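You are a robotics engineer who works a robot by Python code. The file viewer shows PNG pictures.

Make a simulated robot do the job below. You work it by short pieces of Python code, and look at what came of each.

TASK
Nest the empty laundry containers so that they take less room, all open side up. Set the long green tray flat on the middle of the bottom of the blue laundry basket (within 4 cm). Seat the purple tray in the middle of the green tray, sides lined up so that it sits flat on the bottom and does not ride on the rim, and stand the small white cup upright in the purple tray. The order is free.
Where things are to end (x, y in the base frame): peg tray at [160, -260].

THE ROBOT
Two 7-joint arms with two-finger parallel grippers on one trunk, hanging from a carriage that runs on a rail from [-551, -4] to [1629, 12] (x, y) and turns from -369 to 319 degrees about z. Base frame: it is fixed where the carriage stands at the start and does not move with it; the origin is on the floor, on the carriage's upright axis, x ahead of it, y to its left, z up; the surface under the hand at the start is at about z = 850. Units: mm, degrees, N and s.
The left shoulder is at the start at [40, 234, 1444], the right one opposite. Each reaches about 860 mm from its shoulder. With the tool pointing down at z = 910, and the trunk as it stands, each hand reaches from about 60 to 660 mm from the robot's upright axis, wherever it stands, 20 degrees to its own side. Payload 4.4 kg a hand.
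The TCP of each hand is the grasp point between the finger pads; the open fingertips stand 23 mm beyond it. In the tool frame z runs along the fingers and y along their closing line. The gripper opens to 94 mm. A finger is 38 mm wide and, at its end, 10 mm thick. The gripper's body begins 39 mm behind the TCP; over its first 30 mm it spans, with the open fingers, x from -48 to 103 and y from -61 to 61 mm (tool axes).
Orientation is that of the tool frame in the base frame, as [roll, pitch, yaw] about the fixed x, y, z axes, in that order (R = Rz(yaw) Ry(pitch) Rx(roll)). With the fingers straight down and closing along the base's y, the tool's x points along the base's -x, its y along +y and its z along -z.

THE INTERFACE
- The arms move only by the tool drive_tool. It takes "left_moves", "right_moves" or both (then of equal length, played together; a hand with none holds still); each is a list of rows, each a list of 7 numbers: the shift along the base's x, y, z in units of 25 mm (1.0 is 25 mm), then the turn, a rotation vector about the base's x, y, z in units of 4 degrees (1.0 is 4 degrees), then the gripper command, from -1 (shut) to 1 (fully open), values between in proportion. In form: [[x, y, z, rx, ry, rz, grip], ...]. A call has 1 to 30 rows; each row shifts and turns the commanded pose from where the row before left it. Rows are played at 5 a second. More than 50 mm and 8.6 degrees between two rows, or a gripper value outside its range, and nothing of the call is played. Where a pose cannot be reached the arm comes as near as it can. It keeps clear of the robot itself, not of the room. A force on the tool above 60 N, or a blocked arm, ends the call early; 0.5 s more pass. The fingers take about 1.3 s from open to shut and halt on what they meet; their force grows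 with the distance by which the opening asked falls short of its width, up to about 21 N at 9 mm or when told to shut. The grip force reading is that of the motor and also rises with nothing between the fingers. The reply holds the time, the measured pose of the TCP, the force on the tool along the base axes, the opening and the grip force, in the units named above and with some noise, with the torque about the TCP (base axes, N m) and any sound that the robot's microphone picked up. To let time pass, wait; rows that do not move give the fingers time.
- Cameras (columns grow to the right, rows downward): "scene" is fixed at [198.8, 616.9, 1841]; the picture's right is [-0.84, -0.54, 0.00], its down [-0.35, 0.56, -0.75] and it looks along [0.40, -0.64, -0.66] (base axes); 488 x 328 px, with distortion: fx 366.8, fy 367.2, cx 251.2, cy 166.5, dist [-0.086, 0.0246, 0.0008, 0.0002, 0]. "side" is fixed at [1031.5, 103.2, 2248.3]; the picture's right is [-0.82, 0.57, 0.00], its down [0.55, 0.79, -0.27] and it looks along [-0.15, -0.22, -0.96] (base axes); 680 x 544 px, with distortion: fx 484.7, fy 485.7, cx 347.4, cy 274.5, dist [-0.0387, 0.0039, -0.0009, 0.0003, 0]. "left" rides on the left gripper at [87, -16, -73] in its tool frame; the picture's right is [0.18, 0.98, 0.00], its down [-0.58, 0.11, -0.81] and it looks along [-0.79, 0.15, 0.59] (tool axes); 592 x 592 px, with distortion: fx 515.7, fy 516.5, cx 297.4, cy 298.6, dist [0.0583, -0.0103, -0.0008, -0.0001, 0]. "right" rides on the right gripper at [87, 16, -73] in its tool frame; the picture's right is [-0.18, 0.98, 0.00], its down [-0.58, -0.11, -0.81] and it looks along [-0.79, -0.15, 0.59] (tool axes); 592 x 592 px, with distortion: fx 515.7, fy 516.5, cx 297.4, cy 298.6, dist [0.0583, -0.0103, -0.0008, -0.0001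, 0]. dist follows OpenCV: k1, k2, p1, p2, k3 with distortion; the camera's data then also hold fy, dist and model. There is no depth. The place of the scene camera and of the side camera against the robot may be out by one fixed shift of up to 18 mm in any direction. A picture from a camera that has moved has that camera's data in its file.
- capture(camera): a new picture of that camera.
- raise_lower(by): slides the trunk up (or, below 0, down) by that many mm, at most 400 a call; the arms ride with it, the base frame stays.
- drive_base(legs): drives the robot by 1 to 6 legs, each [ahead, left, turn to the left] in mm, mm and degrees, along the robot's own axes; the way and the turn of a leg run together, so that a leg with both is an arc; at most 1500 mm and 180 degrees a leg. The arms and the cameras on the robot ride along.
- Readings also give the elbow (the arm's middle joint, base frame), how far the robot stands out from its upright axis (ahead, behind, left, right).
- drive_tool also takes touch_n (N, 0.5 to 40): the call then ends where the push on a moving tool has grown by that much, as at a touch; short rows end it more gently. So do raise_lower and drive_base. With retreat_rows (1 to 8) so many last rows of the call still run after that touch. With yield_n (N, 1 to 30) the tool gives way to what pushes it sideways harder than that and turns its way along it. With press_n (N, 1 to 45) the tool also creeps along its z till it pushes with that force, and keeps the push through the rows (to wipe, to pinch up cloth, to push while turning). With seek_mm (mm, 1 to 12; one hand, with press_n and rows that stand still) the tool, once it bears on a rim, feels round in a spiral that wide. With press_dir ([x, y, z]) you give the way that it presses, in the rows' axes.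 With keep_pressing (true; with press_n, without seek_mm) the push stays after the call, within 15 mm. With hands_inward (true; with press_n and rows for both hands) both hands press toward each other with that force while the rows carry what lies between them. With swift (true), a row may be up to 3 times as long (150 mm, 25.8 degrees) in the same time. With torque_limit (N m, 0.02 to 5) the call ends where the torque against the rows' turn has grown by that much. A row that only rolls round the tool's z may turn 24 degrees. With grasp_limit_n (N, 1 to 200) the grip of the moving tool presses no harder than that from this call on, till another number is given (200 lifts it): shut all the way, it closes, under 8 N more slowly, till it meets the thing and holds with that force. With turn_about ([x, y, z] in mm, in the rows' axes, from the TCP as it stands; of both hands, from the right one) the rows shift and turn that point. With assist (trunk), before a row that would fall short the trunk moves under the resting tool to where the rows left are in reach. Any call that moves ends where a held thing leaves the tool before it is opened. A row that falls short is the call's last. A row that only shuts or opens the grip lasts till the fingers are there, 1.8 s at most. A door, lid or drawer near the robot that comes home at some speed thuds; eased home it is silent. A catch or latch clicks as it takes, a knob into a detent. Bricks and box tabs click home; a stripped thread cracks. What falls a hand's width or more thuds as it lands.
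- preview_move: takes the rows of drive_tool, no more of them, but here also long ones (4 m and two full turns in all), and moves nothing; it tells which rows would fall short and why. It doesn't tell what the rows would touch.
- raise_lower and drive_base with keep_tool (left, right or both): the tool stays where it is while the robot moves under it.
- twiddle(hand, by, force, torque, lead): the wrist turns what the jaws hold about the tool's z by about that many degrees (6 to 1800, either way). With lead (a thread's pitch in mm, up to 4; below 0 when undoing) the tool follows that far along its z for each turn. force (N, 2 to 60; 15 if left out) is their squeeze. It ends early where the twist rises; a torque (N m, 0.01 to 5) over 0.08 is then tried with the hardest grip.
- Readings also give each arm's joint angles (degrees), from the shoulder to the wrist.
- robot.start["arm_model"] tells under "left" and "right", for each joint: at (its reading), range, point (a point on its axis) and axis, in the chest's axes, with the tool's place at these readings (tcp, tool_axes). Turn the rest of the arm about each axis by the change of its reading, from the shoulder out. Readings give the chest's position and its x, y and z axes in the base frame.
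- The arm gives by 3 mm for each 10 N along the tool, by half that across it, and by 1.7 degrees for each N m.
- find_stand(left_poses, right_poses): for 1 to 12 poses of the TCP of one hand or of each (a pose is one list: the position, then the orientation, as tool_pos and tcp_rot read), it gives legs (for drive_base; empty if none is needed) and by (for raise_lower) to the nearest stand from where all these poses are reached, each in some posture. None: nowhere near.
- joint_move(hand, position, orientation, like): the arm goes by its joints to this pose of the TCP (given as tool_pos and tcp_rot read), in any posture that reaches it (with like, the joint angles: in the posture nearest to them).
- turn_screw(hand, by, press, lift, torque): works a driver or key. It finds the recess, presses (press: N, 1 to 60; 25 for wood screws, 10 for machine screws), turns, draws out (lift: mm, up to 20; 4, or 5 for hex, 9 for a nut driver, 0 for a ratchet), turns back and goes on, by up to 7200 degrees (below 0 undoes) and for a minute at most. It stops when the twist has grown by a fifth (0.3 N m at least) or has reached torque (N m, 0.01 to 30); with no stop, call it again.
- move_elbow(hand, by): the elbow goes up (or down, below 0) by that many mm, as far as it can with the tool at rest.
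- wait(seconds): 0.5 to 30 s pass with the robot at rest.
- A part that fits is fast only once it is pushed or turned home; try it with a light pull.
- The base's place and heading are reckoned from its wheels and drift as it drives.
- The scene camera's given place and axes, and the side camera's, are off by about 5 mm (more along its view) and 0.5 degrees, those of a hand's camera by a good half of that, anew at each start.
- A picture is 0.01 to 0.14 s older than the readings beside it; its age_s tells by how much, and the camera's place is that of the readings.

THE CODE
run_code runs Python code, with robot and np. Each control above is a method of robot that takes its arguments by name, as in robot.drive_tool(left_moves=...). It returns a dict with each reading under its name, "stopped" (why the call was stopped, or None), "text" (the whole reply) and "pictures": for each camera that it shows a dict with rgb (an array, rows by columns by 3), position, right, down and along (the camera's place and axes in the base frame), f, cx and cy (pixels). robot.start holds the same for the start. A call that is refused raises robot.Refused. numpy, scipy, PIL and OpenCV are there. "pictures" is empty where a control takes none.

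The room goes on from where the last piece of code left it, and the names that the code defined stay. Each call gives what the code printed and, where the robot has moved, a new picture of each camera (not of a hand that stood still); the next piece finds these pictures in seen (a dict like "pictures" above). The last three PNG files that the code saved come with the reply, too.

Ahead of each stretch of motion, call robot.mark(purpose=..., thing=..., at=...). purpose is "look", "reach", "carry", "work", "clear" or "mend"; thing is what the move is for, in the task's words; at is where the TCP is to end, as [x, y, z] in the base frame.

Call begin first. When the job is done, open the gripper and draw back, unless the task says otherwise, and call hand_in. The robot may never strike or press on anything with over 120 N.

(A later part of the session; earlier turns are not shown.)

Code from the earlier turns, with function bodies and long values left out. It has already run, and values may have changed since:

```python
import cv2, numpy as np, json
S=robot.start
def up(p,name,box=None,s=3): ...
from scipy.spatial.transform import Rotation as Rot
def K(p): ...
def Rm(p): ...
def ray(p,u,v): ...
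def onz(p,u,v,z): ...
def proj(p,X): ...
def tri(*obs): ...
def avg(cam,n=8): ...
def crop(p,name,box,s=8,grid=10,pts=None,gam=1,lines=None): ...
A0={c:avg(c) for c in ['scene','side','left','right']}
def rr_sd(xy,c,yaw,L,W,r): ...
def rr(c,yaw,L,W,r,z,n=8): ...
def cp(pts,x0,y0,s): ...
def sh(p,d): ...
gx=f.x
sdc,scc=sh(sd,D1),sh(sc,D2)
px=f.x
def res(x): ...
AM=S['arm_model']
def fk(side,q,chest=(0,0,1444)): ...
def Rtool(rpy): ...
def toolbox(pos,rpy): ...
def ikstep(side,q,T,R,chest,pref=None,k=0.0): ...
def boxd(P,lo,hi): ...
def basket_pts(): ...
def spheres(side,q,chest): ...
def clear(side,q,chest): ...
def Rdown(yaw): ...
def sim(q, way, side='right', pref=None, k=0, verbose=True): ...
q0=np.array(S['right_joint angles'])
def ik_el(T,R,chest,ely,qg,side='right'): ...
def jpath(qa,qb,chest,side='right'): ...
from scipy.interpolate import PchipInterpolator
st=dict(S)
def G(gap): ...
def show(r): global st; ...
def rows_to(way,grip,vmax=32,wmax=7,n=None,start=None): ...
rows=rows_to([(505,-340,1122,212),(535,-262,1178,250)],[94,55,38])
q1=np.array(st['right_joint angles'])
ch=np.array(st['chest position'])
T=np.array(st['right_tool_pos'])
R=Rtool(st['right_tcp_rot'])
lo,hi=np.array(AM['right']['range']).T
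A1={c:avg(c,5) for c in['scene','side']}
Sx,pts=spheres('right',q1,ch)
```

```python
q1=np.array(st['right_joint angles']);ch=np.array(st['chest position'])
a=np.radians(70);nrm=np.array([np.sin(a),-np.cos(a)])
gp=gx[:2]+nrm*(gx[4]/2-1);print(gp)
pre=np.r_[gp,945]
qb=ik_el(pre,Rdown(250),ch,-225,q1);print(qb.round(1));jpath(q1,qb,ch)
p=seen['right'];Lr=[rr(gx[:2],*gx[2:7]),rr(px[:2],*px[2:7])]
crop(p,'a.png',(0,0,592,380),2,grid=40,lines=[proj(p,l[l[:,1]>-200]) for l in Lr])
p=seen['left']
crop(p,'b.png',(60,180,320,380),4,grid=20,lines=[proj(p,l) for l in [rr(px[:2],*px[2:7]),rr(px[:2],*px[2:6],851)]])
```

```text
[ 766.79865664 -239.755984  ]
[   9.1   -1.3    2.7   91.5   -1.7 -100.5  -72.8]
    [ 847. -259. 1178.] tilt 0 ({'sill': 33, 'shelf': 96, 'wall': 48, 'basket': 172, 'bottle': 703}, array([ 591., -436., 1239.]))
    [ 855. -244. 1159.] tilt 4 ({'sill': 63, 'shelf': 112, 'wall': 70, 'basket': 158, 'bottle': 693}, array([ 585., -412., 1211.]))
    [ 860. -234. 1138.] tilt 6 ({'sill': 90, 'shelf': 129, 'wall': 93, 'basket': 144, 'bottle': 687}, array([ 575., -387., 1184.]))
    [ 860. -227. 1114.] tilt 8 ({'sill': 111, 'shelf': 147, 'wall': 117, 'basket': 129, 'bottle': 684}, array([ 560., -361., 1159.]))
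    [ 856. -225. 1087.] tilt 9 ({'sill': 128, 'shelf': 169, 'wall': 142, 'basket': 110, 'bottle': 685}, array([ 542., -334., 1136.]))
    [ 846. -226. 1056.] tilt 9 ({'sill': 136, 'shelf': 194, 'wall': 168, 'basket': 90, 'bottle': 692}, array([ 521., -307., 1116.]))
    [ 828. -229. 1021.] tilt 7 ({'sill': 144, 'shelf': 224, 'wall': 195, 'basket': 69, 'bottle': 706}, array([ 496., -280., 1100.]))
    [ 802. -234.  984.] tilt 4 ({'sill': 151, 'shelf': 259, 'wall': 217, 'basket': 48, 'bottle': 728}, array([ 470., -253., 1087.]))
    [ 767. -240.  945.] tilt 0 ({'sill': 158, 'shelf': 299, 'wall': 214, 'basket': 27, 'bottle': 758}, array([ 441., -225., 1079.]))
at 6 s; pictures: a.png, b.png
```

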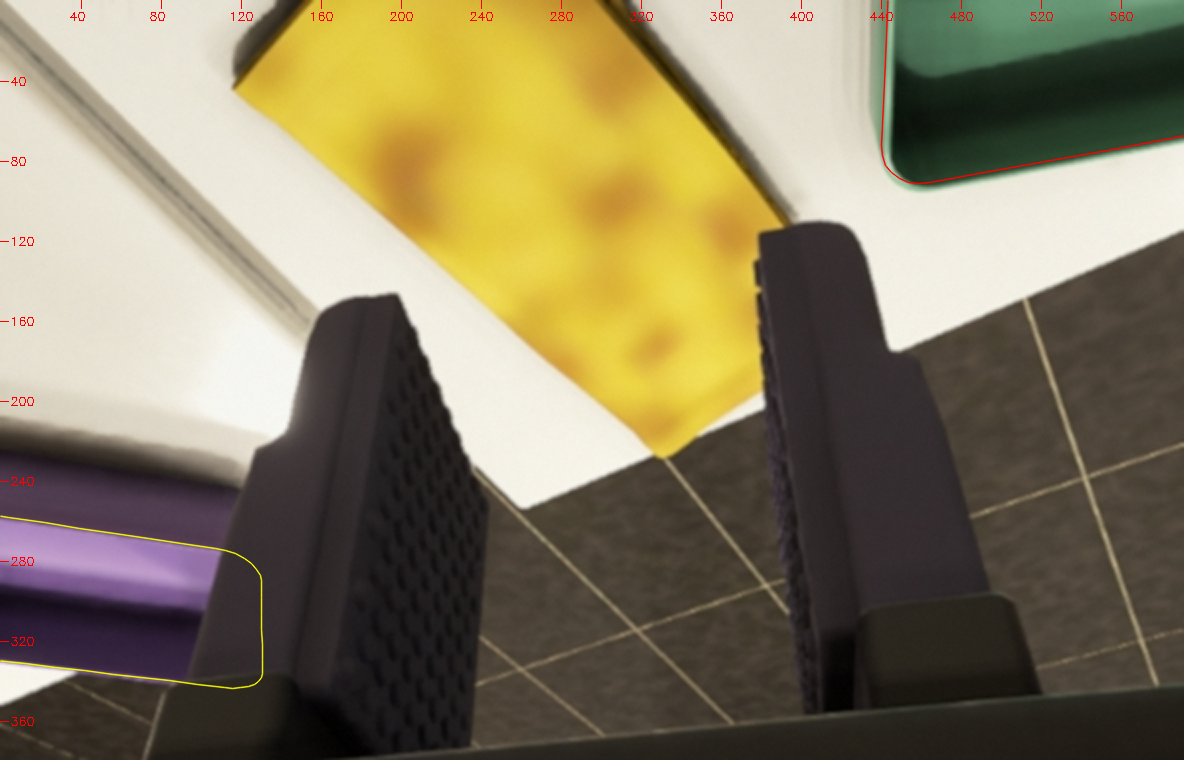

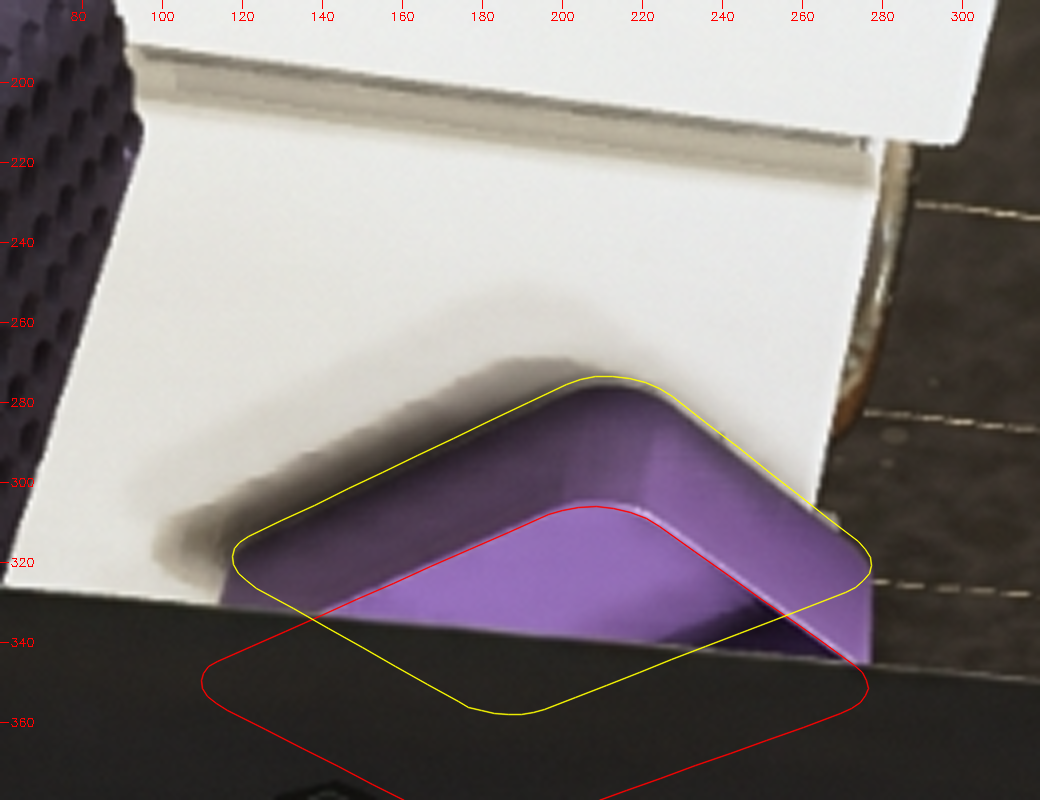

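```python
robot.mark(purpose='reach',thing='long green tray',at=[767,-240,881])
show(robot.joint_move(hand='right',position=pre.tolist(),orientation=[180,0,-110],like=qb.tolist()))
p=avg('right',3);Lr=[rr(gx[:2],*gx[2:7]),rr(gx[:2],*gx[2:6],853)]
def vis(p,l):
    c=(l-p['position'])@Rm(p).T;return l[(c[:,2]>20)&(np.abs(c[:,0]/c[:,2])<1)&(np.abs(c[:,1]/c[:,2])<1)]
crop(p,'a.png',(0,0,592,380),2,grid=40,lines=[proj(p,vis(p,l)) for l in Lr]);pg1=p
```

```text
stopped : None
clock : 8.6
right_tool_pos : [767.1, -239.5, 944.3]
right_tcp_rot : [180.0, -0.1, -109.8]
right_ft_force : [-0.9, 0.0, -0.1]
right_wrist_torque : [0.02, 0.03, -0.03]
right_finger_gap : 38.2
right_gripper_force : 0.0
right_joint angles : [9.2, 0.5, 0.3, 91.3, 0.3, -100.5, -70.8]
right_elbow : [444.3, -237.2, 1078.5]
robot x, y, heading : [312.9, 4.4, -0.3]
chest position : [311.9, 2.8, 1443.1]
trunk travel left (down, up) : [-581.0, 189.0]
clear ({'sill': 156, 'shelf': 299, 'wall': 217, 'basket': 27, 'bottle': 756}, array([ 443., -235., 1079.]))
at 9 s; pictures: scene, right, side, a.png
```

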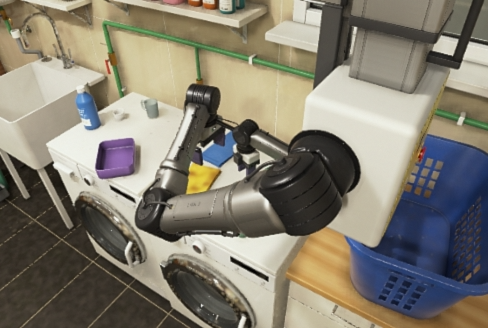

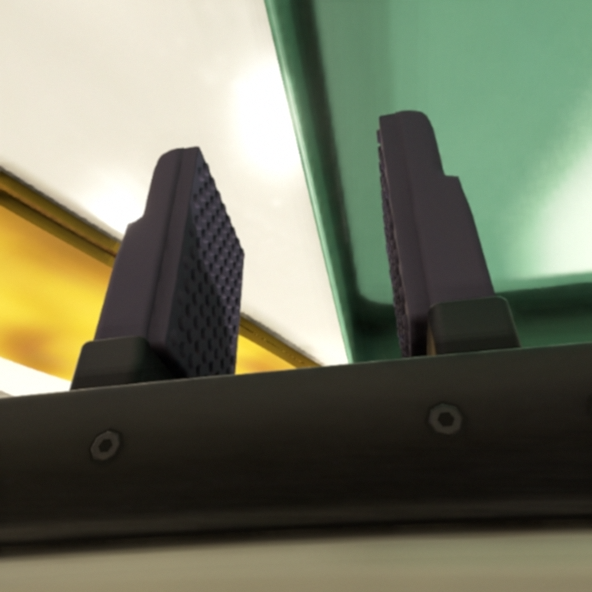

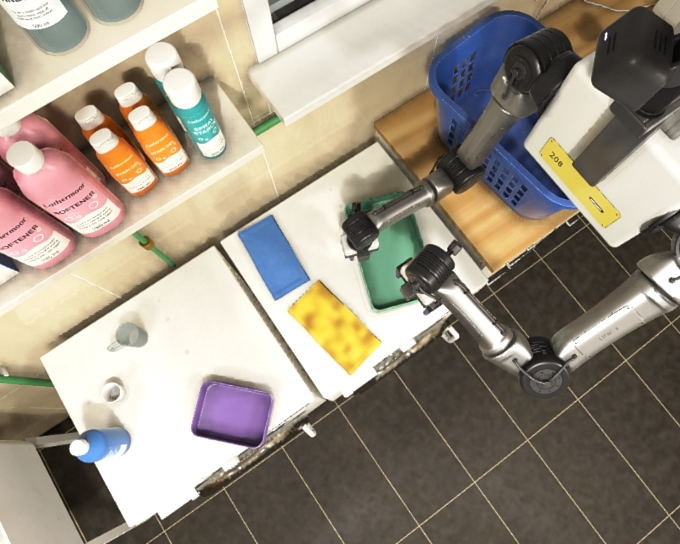

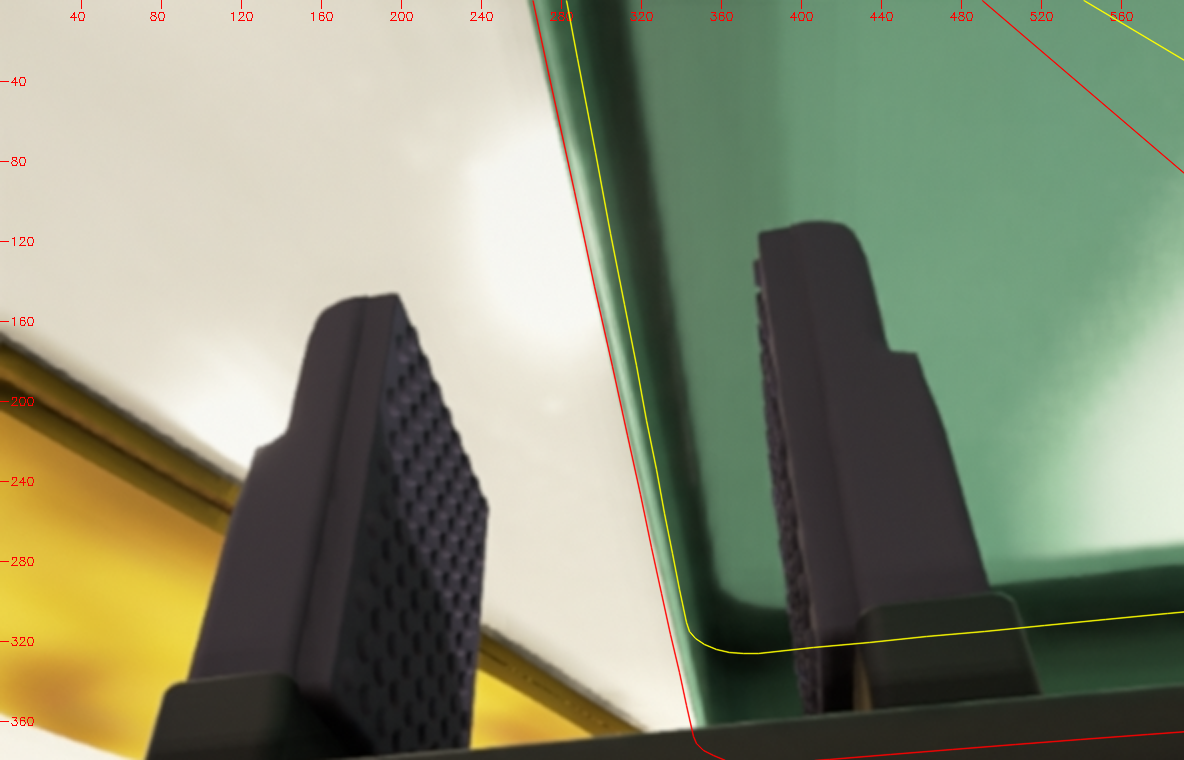

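```python
rows=rows_to([(766.5,-239.5,882.5,250.2)],[38,26],vmax=18)
rows+=[[0,0,0,0,0,0,-1]]*2
show(robot.drive_tool(right_moves=rows))
```

```text
stopped : None
clock : 11.3
right_tool_pos : [765.5, -239.1, 883.1]
right_tcp_rot : [-179.9, 0.2, -109.7]
right_ft_force : [-0.2, 0.2, 0.4]
right_wrist_torque : [0.03, 0.1, -0.02]
right_finger_gap : 2.7
right_gripper_force : 21.1
right_joint angles : [8.9, 0.2, 0.7, 80.8, 0.2, -89.5, -71.2]
right_elbow : [438.3, -232.7, 1079.2]
robot x, y, heading : [312.9, 4.4, -0.3]
chest position : [312.0, 2.7, 1443.4]
trunk travel left (down, up) : [-581.0, 189.0]
clear ({'sill': 156, 'shelf': 353, 'wall': 217, 'basket': 26, 'bottle': 758}, array([ 441., -233., 1078.]))
at 11 s; pictures: scene, right, side
```

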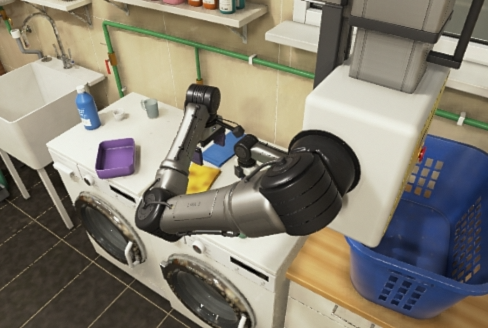

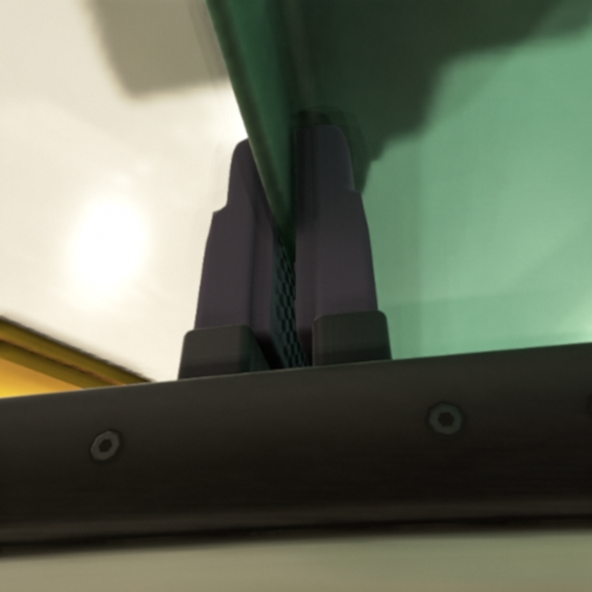

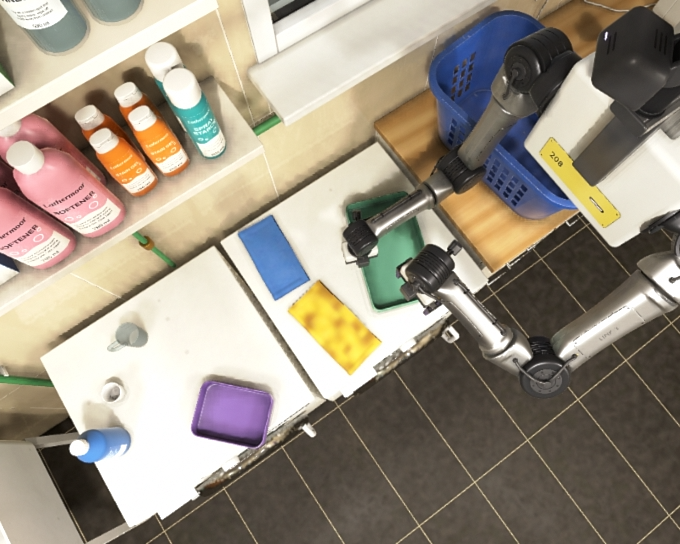

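```python
pg2=avg('right',3);g_grasp=(np.array(st['right_tool_pos']),Rtool(st['right_tcp_rot']))
w0=robot.capture(camera='right')
robot.mark(purpose='carry',thing='long green tray',at=[252,-248,897])
show(robot.raise_lower(by=186))
pg3=avg('right',3)
```

```text
stopped : the held thing left the tool; the commanded pose is now the measured one
clock : 13.9
right_tool_pos : [766.6, -240.9, 1039.2]
right_tcp_rot : [179.9, 0.1, -109.8]
right_ft_force : [0.0, -0.8, 0.7]
right_wrist_torque : [0.01, -0.01, 0.0]
right_finger_gap : 0.0
right_gripper_force : 16.3
right_joint angles : [9.1, -0.1, 1.1, 81.2, -0.1, -90.5, -71.5]
right_elbow : [442.5, -231.5, 1232.1]
robot x, y, heading : [312.9, 4.4, -0.3]
chest position : [311.7, 2.9, 1594.4]
trunk travel left (down, up) : [-730.0, 40.0]
clear ({'sill': 165, 'shelf': 227, 'wall': 217, 'basket': 75, 'bottle': 759}, array([ 442., -231., 1230.]))
at 14 s; pictures: scene, right, left, side
```

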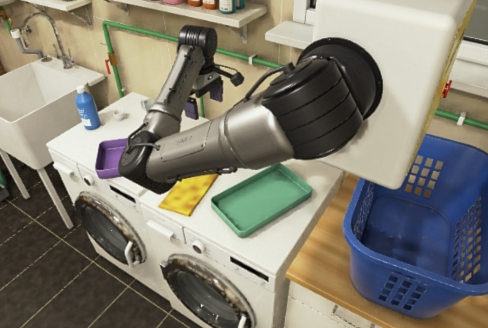

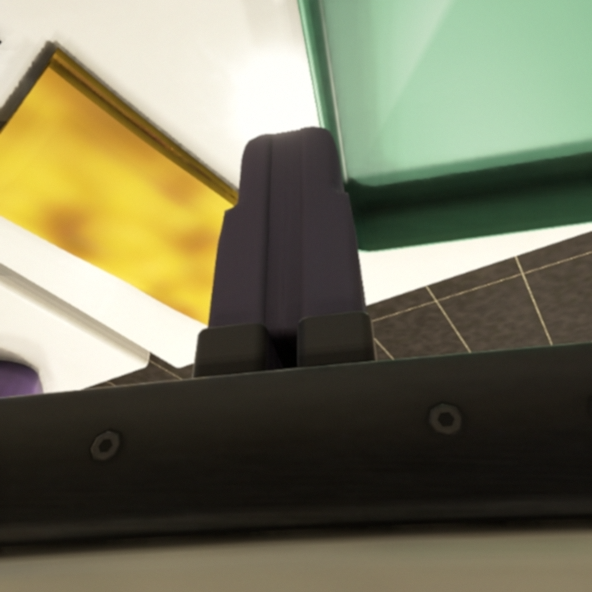

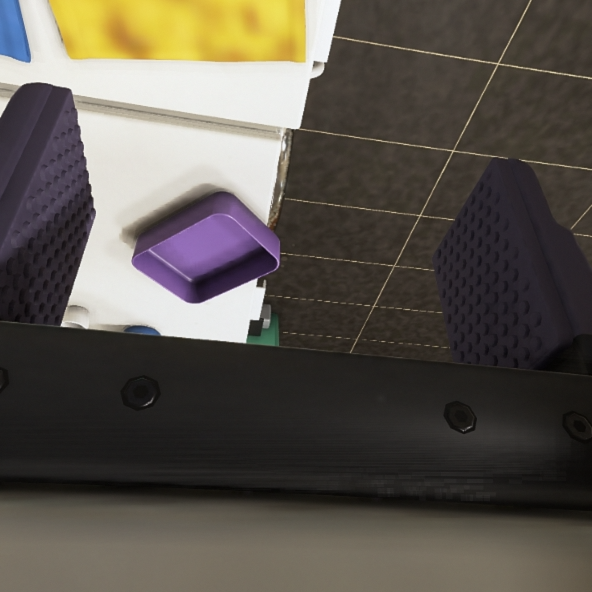

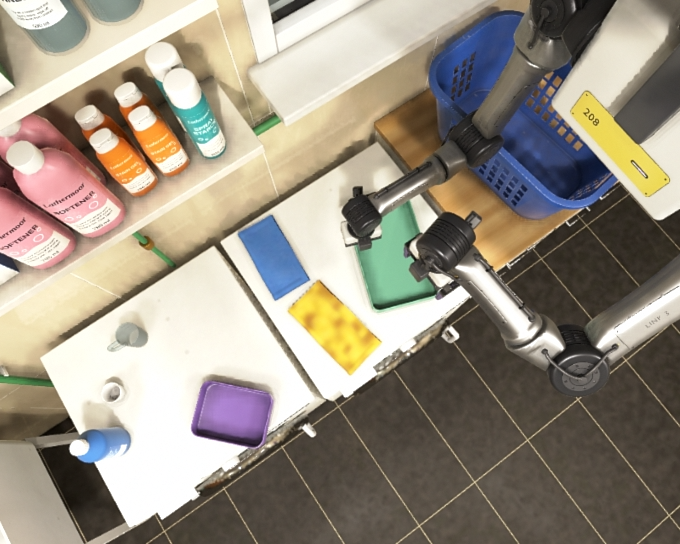

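```python
print(st['text'])
A2={c:avg(c,6) for c in['scene','side','left']}
Lr=[rr(gx[:2],*gx[2:7])]
crop(A2['scene'],'a.png',(195,150,325,250),8,lines=[proj(scc,l) for l in Lr])
crop(pg3,'b.png',(200,0,592,300),3,grid=40,lines=[proj(pg3,vis(pg3,l)) for l in Lr])
crop(pg2,'c.png',(150,0,450,380),3,grid=40)
```

```text
clock: 13.9
left_tool_pos: [759.2, -27.3, 1345.2]
left_tcp_rot: [180.0, 0.1, 179.8]
left_ft_force: [0.8, -0.7, 0.6]
left_wrist_torque: [0.04, 0.05, 0.01]
left_finger_gap: 94.1
left_gripper_force: 0.1
left_joint angles: [53.0, 7.8, -60.7, 101.5, 54.7, -115.6, 75.7]
left_elbow: [661.9, 259.6, 1378.4]
right_tool_pos: [766.6, -240.9, 1039.2]
right_tcp_rot: [179.9, 0.1, -109.8]
right_ft_force: [0.0, -0.8, 0.7]
right_wrist_torque: [0.01, -0.01, 0.0]
right_finger_gap: 0.0
right_gripper_force: 16.3
right_joint angles: [9.1, -0.1, 1.1, 81.2, -0.1, -90.5, -71.5]
right_elbow: [442.5, -231.5, 1232.1]
trunk travel left (down, up): [-730.0, 40.0]
robot x, y, heading: [312.9, 4.4, -0.3]
stands out: [511.0, 94.0, 326.0, 346.0]
chest position: [311.7, 2.9, 1594.4]
chest axes: [[1.0, -0.0041, 0.0006], [0.0041, 1.0, -0.0001], [-0.0006, 0.0001, 1.0]]
stopped: the held thing left the tool; the commanded pose is now the measured one
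at 14 s; pictures: a.png, b.png, c.png
```

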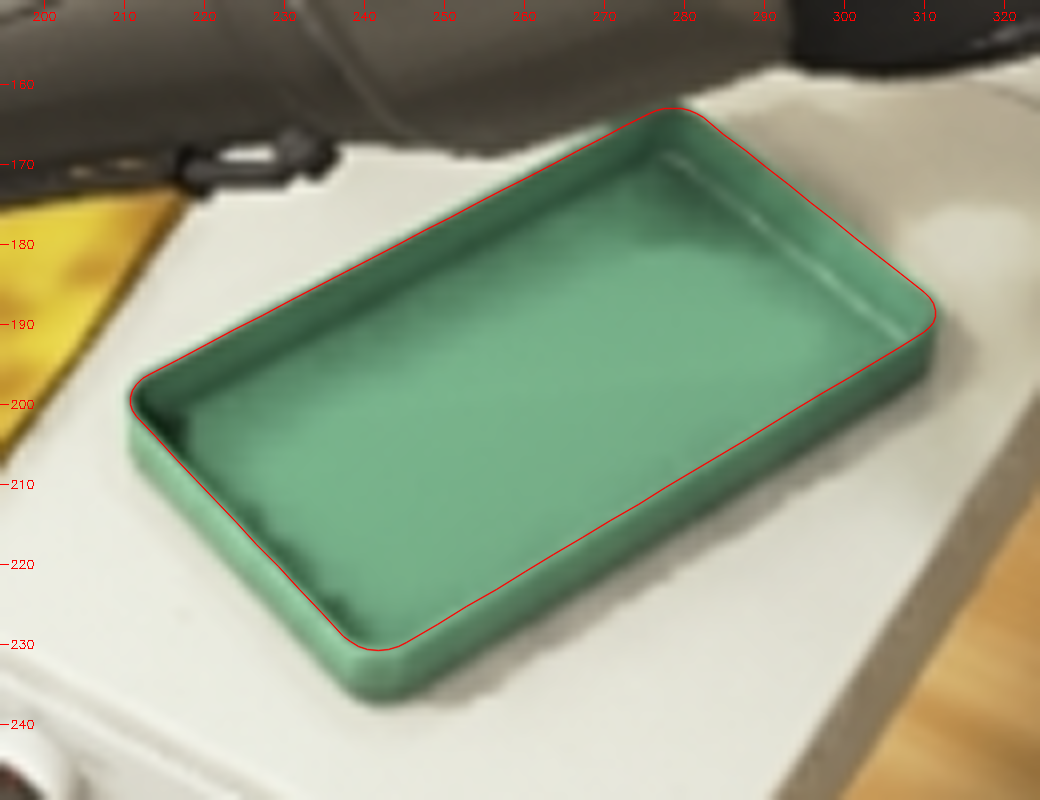

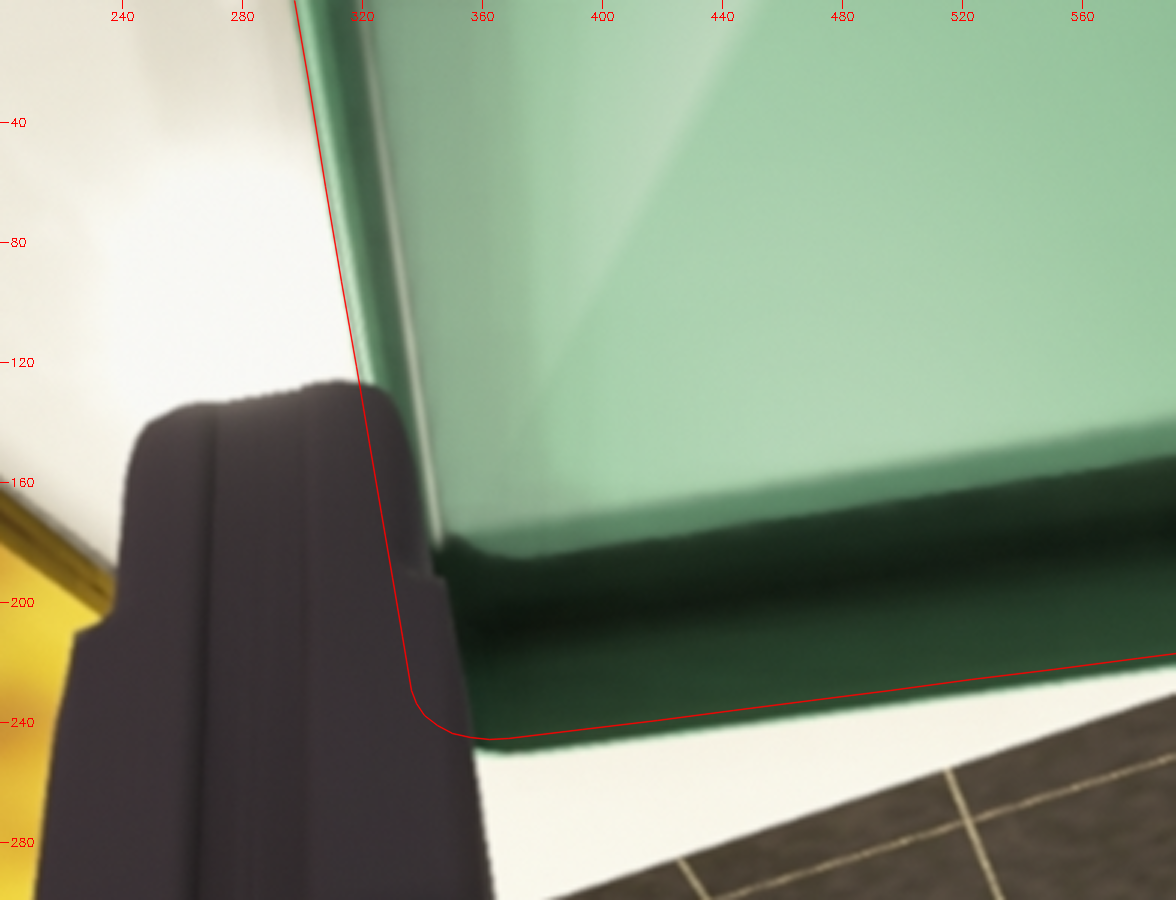

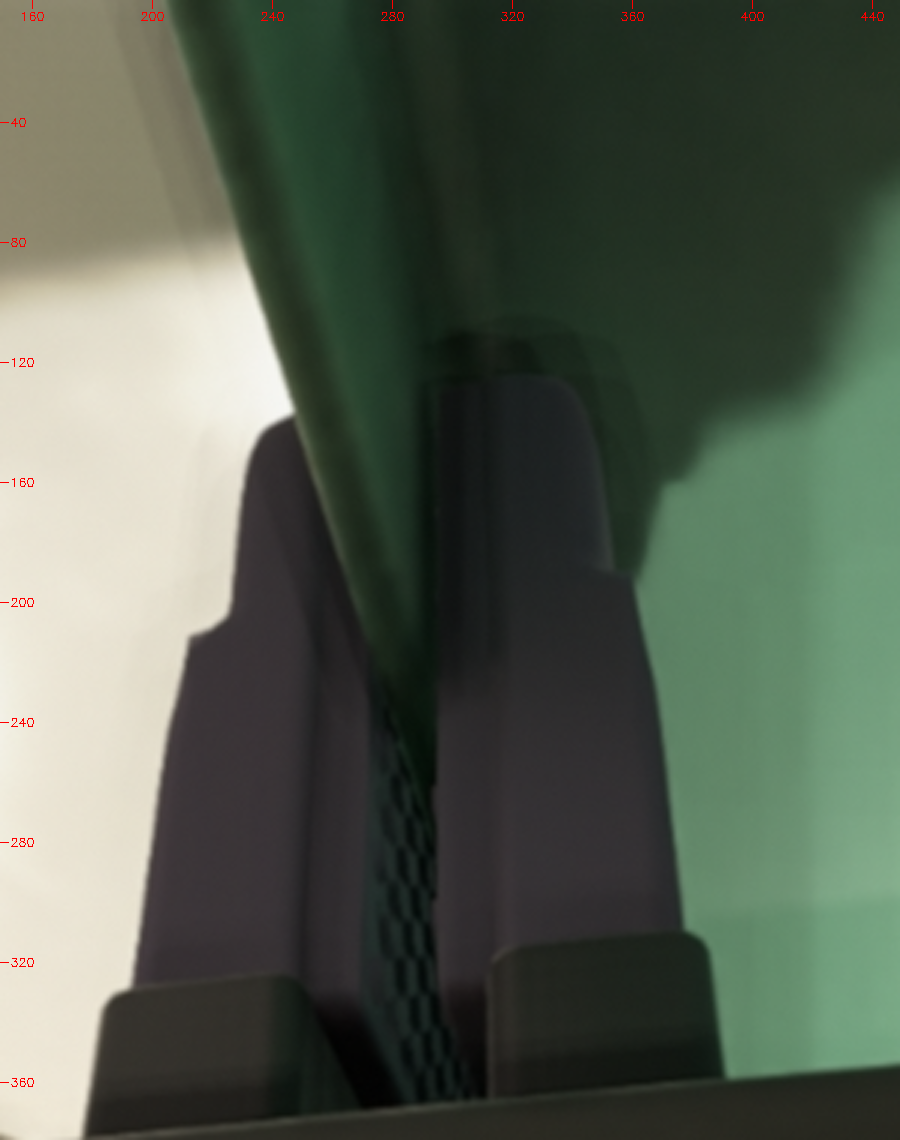

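```python
def ecc(a,b,box):
    f=lambda p:cv2.GaussianBlur((p['rgb'][box[1]:box[3],box[0]:box[2],0].astype(np.float32)),(0,0),.7)
    W=np.eye(2,3,dtype=np.float32)
    c,W=cv2.findTransformECC(f(a),f(b),W,cv2.MOTION_TRANSLATION,(3,200,1e-6),None,1);return round(c,3),W[:,2].round(2)
for box in[(205,190,228,215),(228,220,256,243),(262,164,286,176),(90,130,140,185),(150,195,200,222)]: print('scene',box,ecc(A0['scene'],A2['scene'],box))
for box in[(362,290,392,318),(185,375,280,455)]: print('side',box,ecc(A0['side'],A2['side'],box))
# rim in the hand camera before (pg1) and now (pg3)
for p,pts in[(pg1,cp([(540,10),(610,300),(660,550),(700,710)],0,0,2)),(pg3,cp([(305,10),(340,200),(372,370)],200,0,3))]:
    print(rr_sd(np.array([onz(p,u,v,888.5) for u,v in pts]),gx[:2],*gx[2:6]).round(1))
# finger geometry as the hand camera sees it
R=Rtool(st['right_tcp_rot']);T=np.array(st['right_tool_pos'])
def on_tool_plane(p,u,v,T,R,axis,val):
    o,d=ray(p,u,v);o=R.T@(o-T);d=R.T@d;return (o+d*(val-o[axis])/d[axis]).round(1)
for u,v in[(272,133),(250,140),(325,128),(238,203),(224,211),(346,192),(267,326),(298,317)]:
    print((u,v),on_tool_plane(pg3,u,v,T,R,0,19))
T2,R2=g_grasp
print('rim at grasp',[on_tool_plane(pg2,u,v,T2,R2,1,-1.8) for u,v in[(206,0),(247,137),(273,222)]])
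```

```text
scene (205, 190, 228, 215) (0.994, array([-0.01,  0.19], dtype=float32))
scene (228, 220, 256, 243) (0.981, array([-0.05,  0.22], dtype=float32))
scene (262, 164, 286, 176) (0.892, array([-0.05,  1.6 ], dtype=float32))
scene (90, 130, 140, 185) (0.726, array([-0.42,  0.43], dtype=float32))
scene (150, 195, 200, 222) (1.0, array([0.03, 0.02], dtype=float32))
side (362, 290, 392, 318) (0.983, array([0.42, 0.13], dtype=float32))
side (185, 375, 280, 455) (1.0, array([-0.01,  0.01], dtype=float32))
[-0.6 -1.9 -1.6 -3.1]
[-1.2 -1.8 -2.5]
(272, 133) [19.  -1.1 20. ]
(250, 140) [19.  -5.9 18.8]
(325, 128) [19.  10.3 18.7]
(238, 203) [19.  -7.3 -0.1]
(224, 211) [ 19.  -10.   -1.8]
(346, 192) [19.  13.5 -1.3]
(267, 326) [ 19.   -0.6 -29.2]
(298, 317) [ 19.    4.3 -28.1]
rim at grasp [array([55.3, -1.8,  2.3]), array([33.9, -1.8,  1. ]), array([14. , -1.8,  0.4])]
at 14 s; pictures: none, as the robot has not moved
```

```python
robot.mark(purpose='mend',thing='long green tray',at=[765,-239,878])
r=robot.drive_tool(right_moves=rows_to([(765.3,-239,975,250)],28,vmax=20));show(r)
r=robot.raise_lower(by=-88);show(r)
print(st['text'])
```

```text
stopped : None
clock : 15.6
right_tool_pos : [765.4, -237.5, 974.6]
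right_tcp_rot : [179.8, 0.1, -109.8]
right_ft_force : [-1.3, 0.9, 0.1]
right_wrist_torque : [-0.01, -0.04, 0.0]
right_finger_gap : 27.7
right_gripper_force : 0.1
right_joint angles : [11.2, 0.1, 0.5, 67.0, 0.2, -78.3, -71.0]
right_elbow : [453.1, -232.2, 1234.0]
robot x, y, heading : [312.9, 4.4, -0.3]
chest position : [311.3, 3.0, 1594.5]
trunk travel left (down, up) : [-730.0, 40.0]
clear ({'sill': 163, 'shelf': 277, 'wall': 219, 'basket': 86, 'bottle': 758}, array([ 455., -232., 1233.]))
stopped : None
clock : 17.2
right_tool_pos : [765.8, -236.8, 887.0]
right_tcp_rot : [179.9, 0.1, -109.8]
right_ft_force : [0.7, 0.1, 0.0]
right_wrist_torque : [0.02, 0.05, -0.03]
right_finger_gap : 27.7
right_gripper_force : 0.0
right_joint angles : [11.0, -0.2, 1.0, 67.7, -0.3, -78.9, -71.4]
right_elbow : [454.7, -231.4, 1144.6]
robot x, y, heading : [312.9, 4.4, -0.3]
chest position : [311.2, 1.4, 1504.2]
trunk travel left (down, up) : [-642.0, 128.0]
clear ({'sill': 158, 'shelf': 351, 'wall': 217, 'basket': 37, 'bottle': 758}, array([ 453., -232., 1143.]))
clock: 17.2
left_tool_pos: [760.9, -27.9, 1256.0]
left_tcp_rot: [180.0, 0.0, 179.8]
left_ft_force: [-0.2, 0.4, -0.3]
left_wrist_torque: [-0.04, -0.03, 0.0]
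left_finger_gap: 94.1
left_gripper_force: 0.1
left_joint angles: [53.1, 7.6, -60.3, 101.6, 54.8, -116.1, 75.6]
left_elbow: [660.9, 256.9, 1290.8]
right_tool_pos: [765.8, -236.8, 887.0]
right_tcp_rot: [179.9, 0.1, -109.8]
right_ft_force: [0.7, 0.1, 0.0]
right_wrist_torque: [0.02, 0.05, -0.03]
right_finger_gap: 27.7
right_gripper_force: 0.0
right_joint angles: [11.0, -0.2, 1.0, 67.7, -0.3, -78.9, -71.4]
right_elbow: [454.7, -231.4, 1144.6]
trunk travel left (down, up): [-642.0, 128.0]
robot x, y, heading: [312.9, 4.4, -0.3]
stands out: [510.0, 94.0, 326.0, 343.0]
chest position: [311.2, 1.4, 1504.2]
chest axes: [[1.0, -0.0041, 0.0002], [0.0041, 1.0, 0.0], [-0.0002, 0.0, 1.0]]
at 17 s; pictures: scene, right, left, side
```

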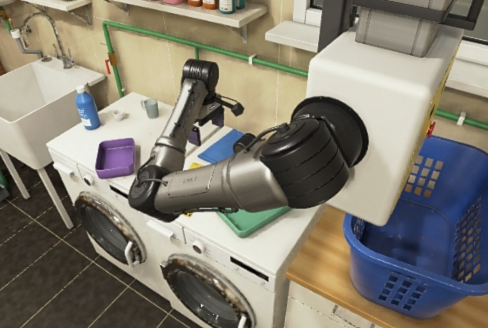

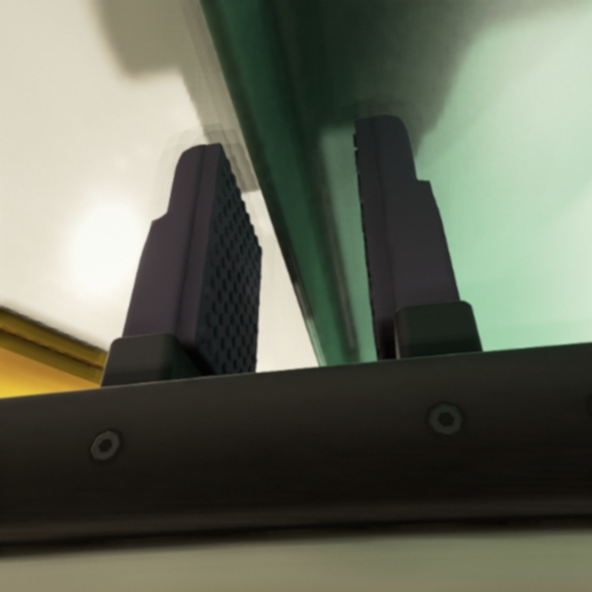

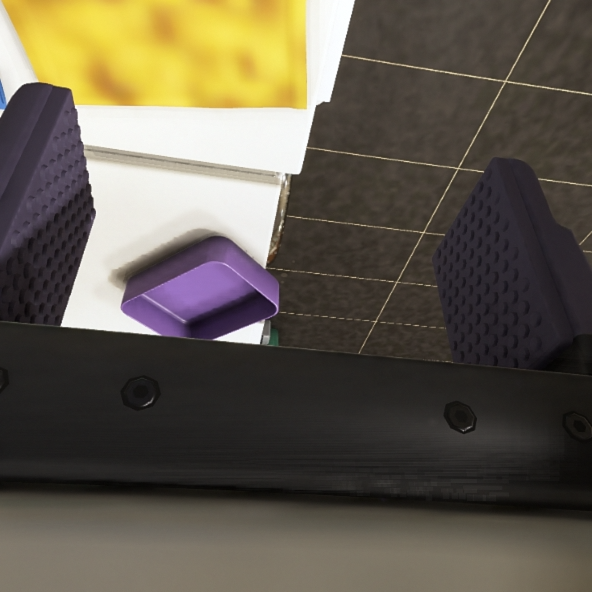

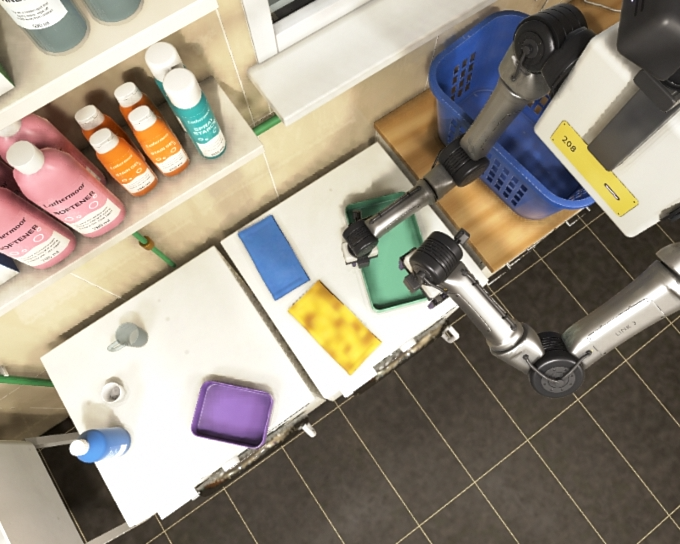

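```python
g=G(28)
rows=[[0,-.04,-.1,0,0,0,g]]*2+[[0,0,-.05,0,0,0,g]]*10
r=robot.drive_tool(right_moves=rows,touch_n=3);show(r);print(r['text'][-300:])
```

```text
stopped : stopped in row 8 (right hand): the force on the tool changed by as much as was asked; the commanded pose now lies on the row's line, as far along as the tool got
clock : 19.3
right_tool_pos : [766.5, -239.5, 877.9]
right_tcp_rot : [179.8, 0.1, -109.8]
right_ft_force : [0.0, 0.4, 0.3]
right_wrist_torque : [-0.02, -0.03, -0.02]
right_finger_gap : 27.7
right_gripper_force : 0.2
right_joint angles : [11.6, 0.1, 1.0, 65.1, 0.0, -77.0, -71.5]
right_elbow : [456.7, -234.6, 1147.2]
robot x, y, heading : [312.9, 4.4, -0.3]
chest position : [311.1, 1.4, 1504.1]
trunk travel left (down, up) : [-642.0, 128.0]
clear ({'sill': 157, 'shelf': 358, 'wall': 215, 'basket': 40, 'bottle': 758}, array([ 457., -234., 1144.]))
t: [510.0, 94.0, 326.0, 346.0]
chest position: [311.1, 1.4, 1504.1]
chest axes: [[1.0, -0.0041, 0.0], [0.0041, 1.0, 0.0], [0.0, 0.0, 1.0]]
stopped in row 8 (right hand): the force on the tool changed by as much as was asked; the commanded pose now lies on the row's line, as far along as the tool got
at 19 s; pictures: scene, right, side
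```

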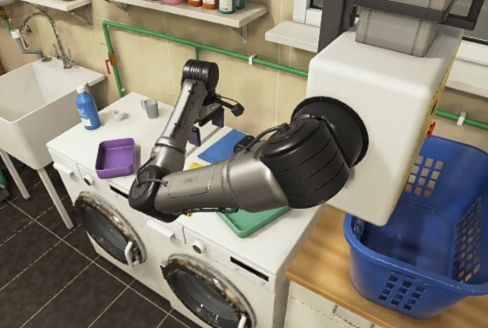

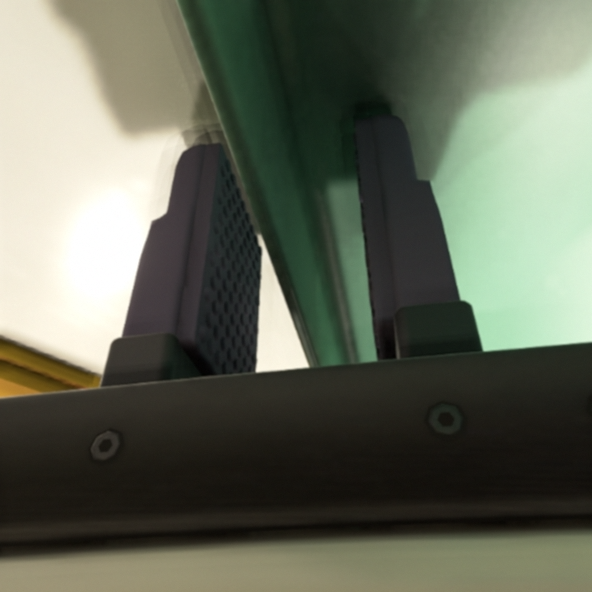

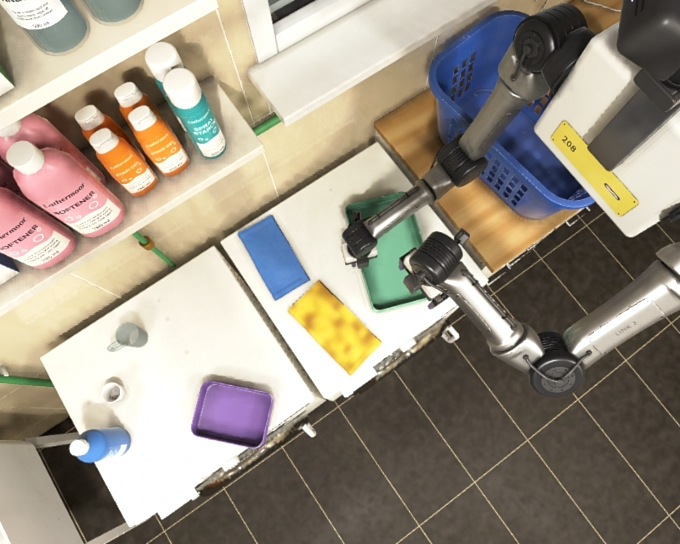

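```python
def FT(n=30,cam='right'):
    F=[];M=[]
    for i in range(n):
        r=robot.capture(camera=cam)
        if 'right_ft_force' not in r: return None
        F.append(r['right_ft_force']);M.append(r['right_wrist_torque'])
    return np.mean(F,0).round(2),np.mean(M,0).round(3),np.std(F,0).round(2)
print('free',FT())
r=robot.drive_tool(right_moves=[[-.03,.01,.02,0,0,0,-1]]+[[0,0,0,0,0,0,-1]]*4);show(r);print([k for k in r])
print('shut',FT());pg4=avg('right',3);g_grasp=(np.array(st['right_tool_pos']),Rtool(st['right_tcp_rot']))
```

```text
free None
stopped : None
clock : 21.1
right_tool_pos : [766.5, -239.6, 878.0]
right_tcp_rot : [180.0, 0.1, -109.8]
right_ft_force : [-0.5, -0.2, 0.1]
right_wrist_torque : [-0.15, -0.06, 0.02]
right_finger_gap : 2.7
right_gripper_force : 21.5
right_joint angles : [11.5, 0.1, 1.0, 65.2, -0.1, -76.8, -71.4]
right_elbow : [456.7, -234.6, 1147.2]
robot x, y, heading : [312.9, 4.4, -0.3]
chest position : [311.1, 1.4, 1504.2]
trunk travel left (down, up) : [-642.0, 128.0]
clear ({'sill': 157, 'shelf': 359, 'wall': 215, 'basket': 40, 'bottle': 758}, array([ 456., -234., 1144.]))
['stopped', 'text', 'clock', 'left_tool_pos', 'left_tcp_rot', 'left_ft_force', 'left_mean force', 'left_wrist_torque', 'left_finger_gap', 'left_gripper_force', 'left_joint angles', 'left_elbow', 'right_tool_pos', 'right_tcp_rot', 'right_ft_force', 'right_mean force', 'right_wrist_torque', 'right_finger_gap', 'right_gripper_force', 'right_joint angles', 'right_elbow', "right joints allow a turn about the tool's z of", 'trunk travel left (down, up)', 'robot x, y, heading', 'stands out', 'chest position', 'chest axes', 'pictures']
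shut None
at 21 s; pictures: scene, right, side
```

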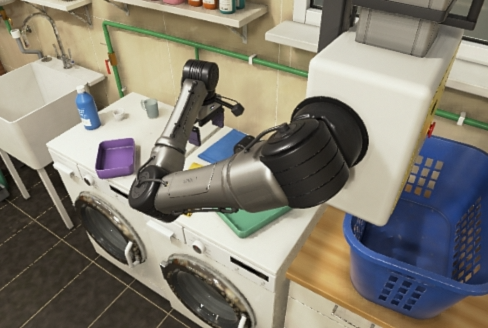

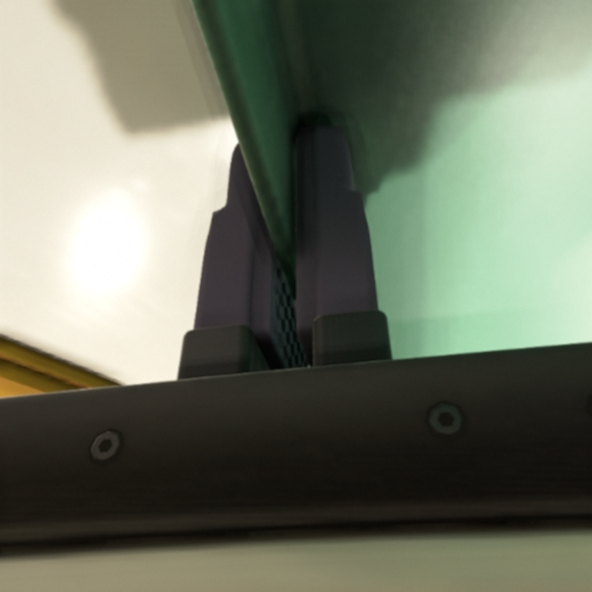

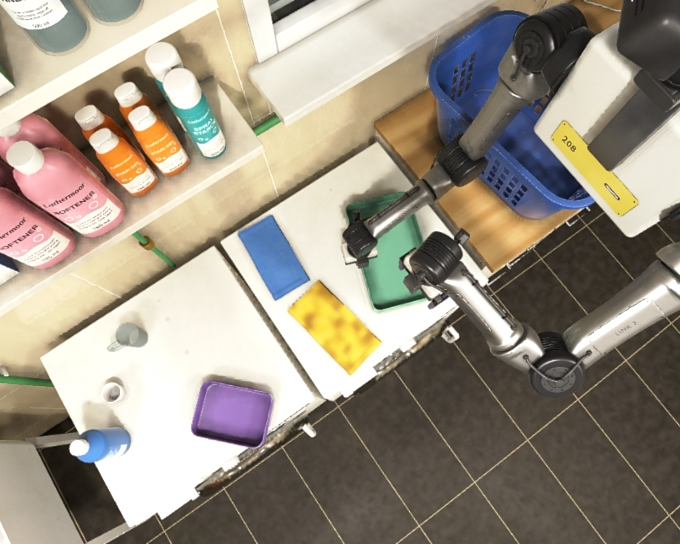

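```python
print('mean before',st['right_mean force'])
r=robot.drive_tool(right_moves=[[0,0,.1,0,0,0,-1]]*2+[[0,0,.15,0,0,0,-1]]*4+[[0,0,0,0,0,0,-1]]*6);show(r);print('mean',r.get('right_mean force'))
pg5=avg('right',3);s5=avg('side',4)
crop(pg4,'a.png',(150,0,450,380),2,grid=40);crop(pg5,'b.png',(150,0,450,380),2,grid=40)
crop(avg('scene',4),'c.png',(195,180,325,250),8,lines=[proj(scc,rr(gx[:2],*gx[2:7]))])
```

```text
mean before [-0.56, -0.12, 0.26]
stopped : None
clock : 23.6
right_tool_pos : [766.9, -239.1, 898.7]
right_tcp_rot : [180.0, 0.1, -109.8]
right_ft_force : [0.1, -0.3, -0.8]
right_wrist_torque : [-0.08, -0.08, 0.01]
right_finger_gap : 2.7
right_gripper_force : 21.3
right_joint angles : [10.5, 0.2, 0.9, 70.5, 0.1, -81.0, -71.3]
right_elbow : [450.6, -233.5, 1141.1]
robot x, y, heading : [312.9, 4.4, -0.3]
chest position : [311.1, 1.4, 1504.2]
trunk travel left (down, up) : [-642.0, 128.0]
clear ({'sill': 157, 'shelf': 339, 'wall': 214, 'basket': 33, 'bottle': 758}, array([ 450., -235., 1142.]))
mean [-0.02, 0.06, -1.12]
at 24 s; pictures: scene, right, side, a.png, b.png, c.png
```

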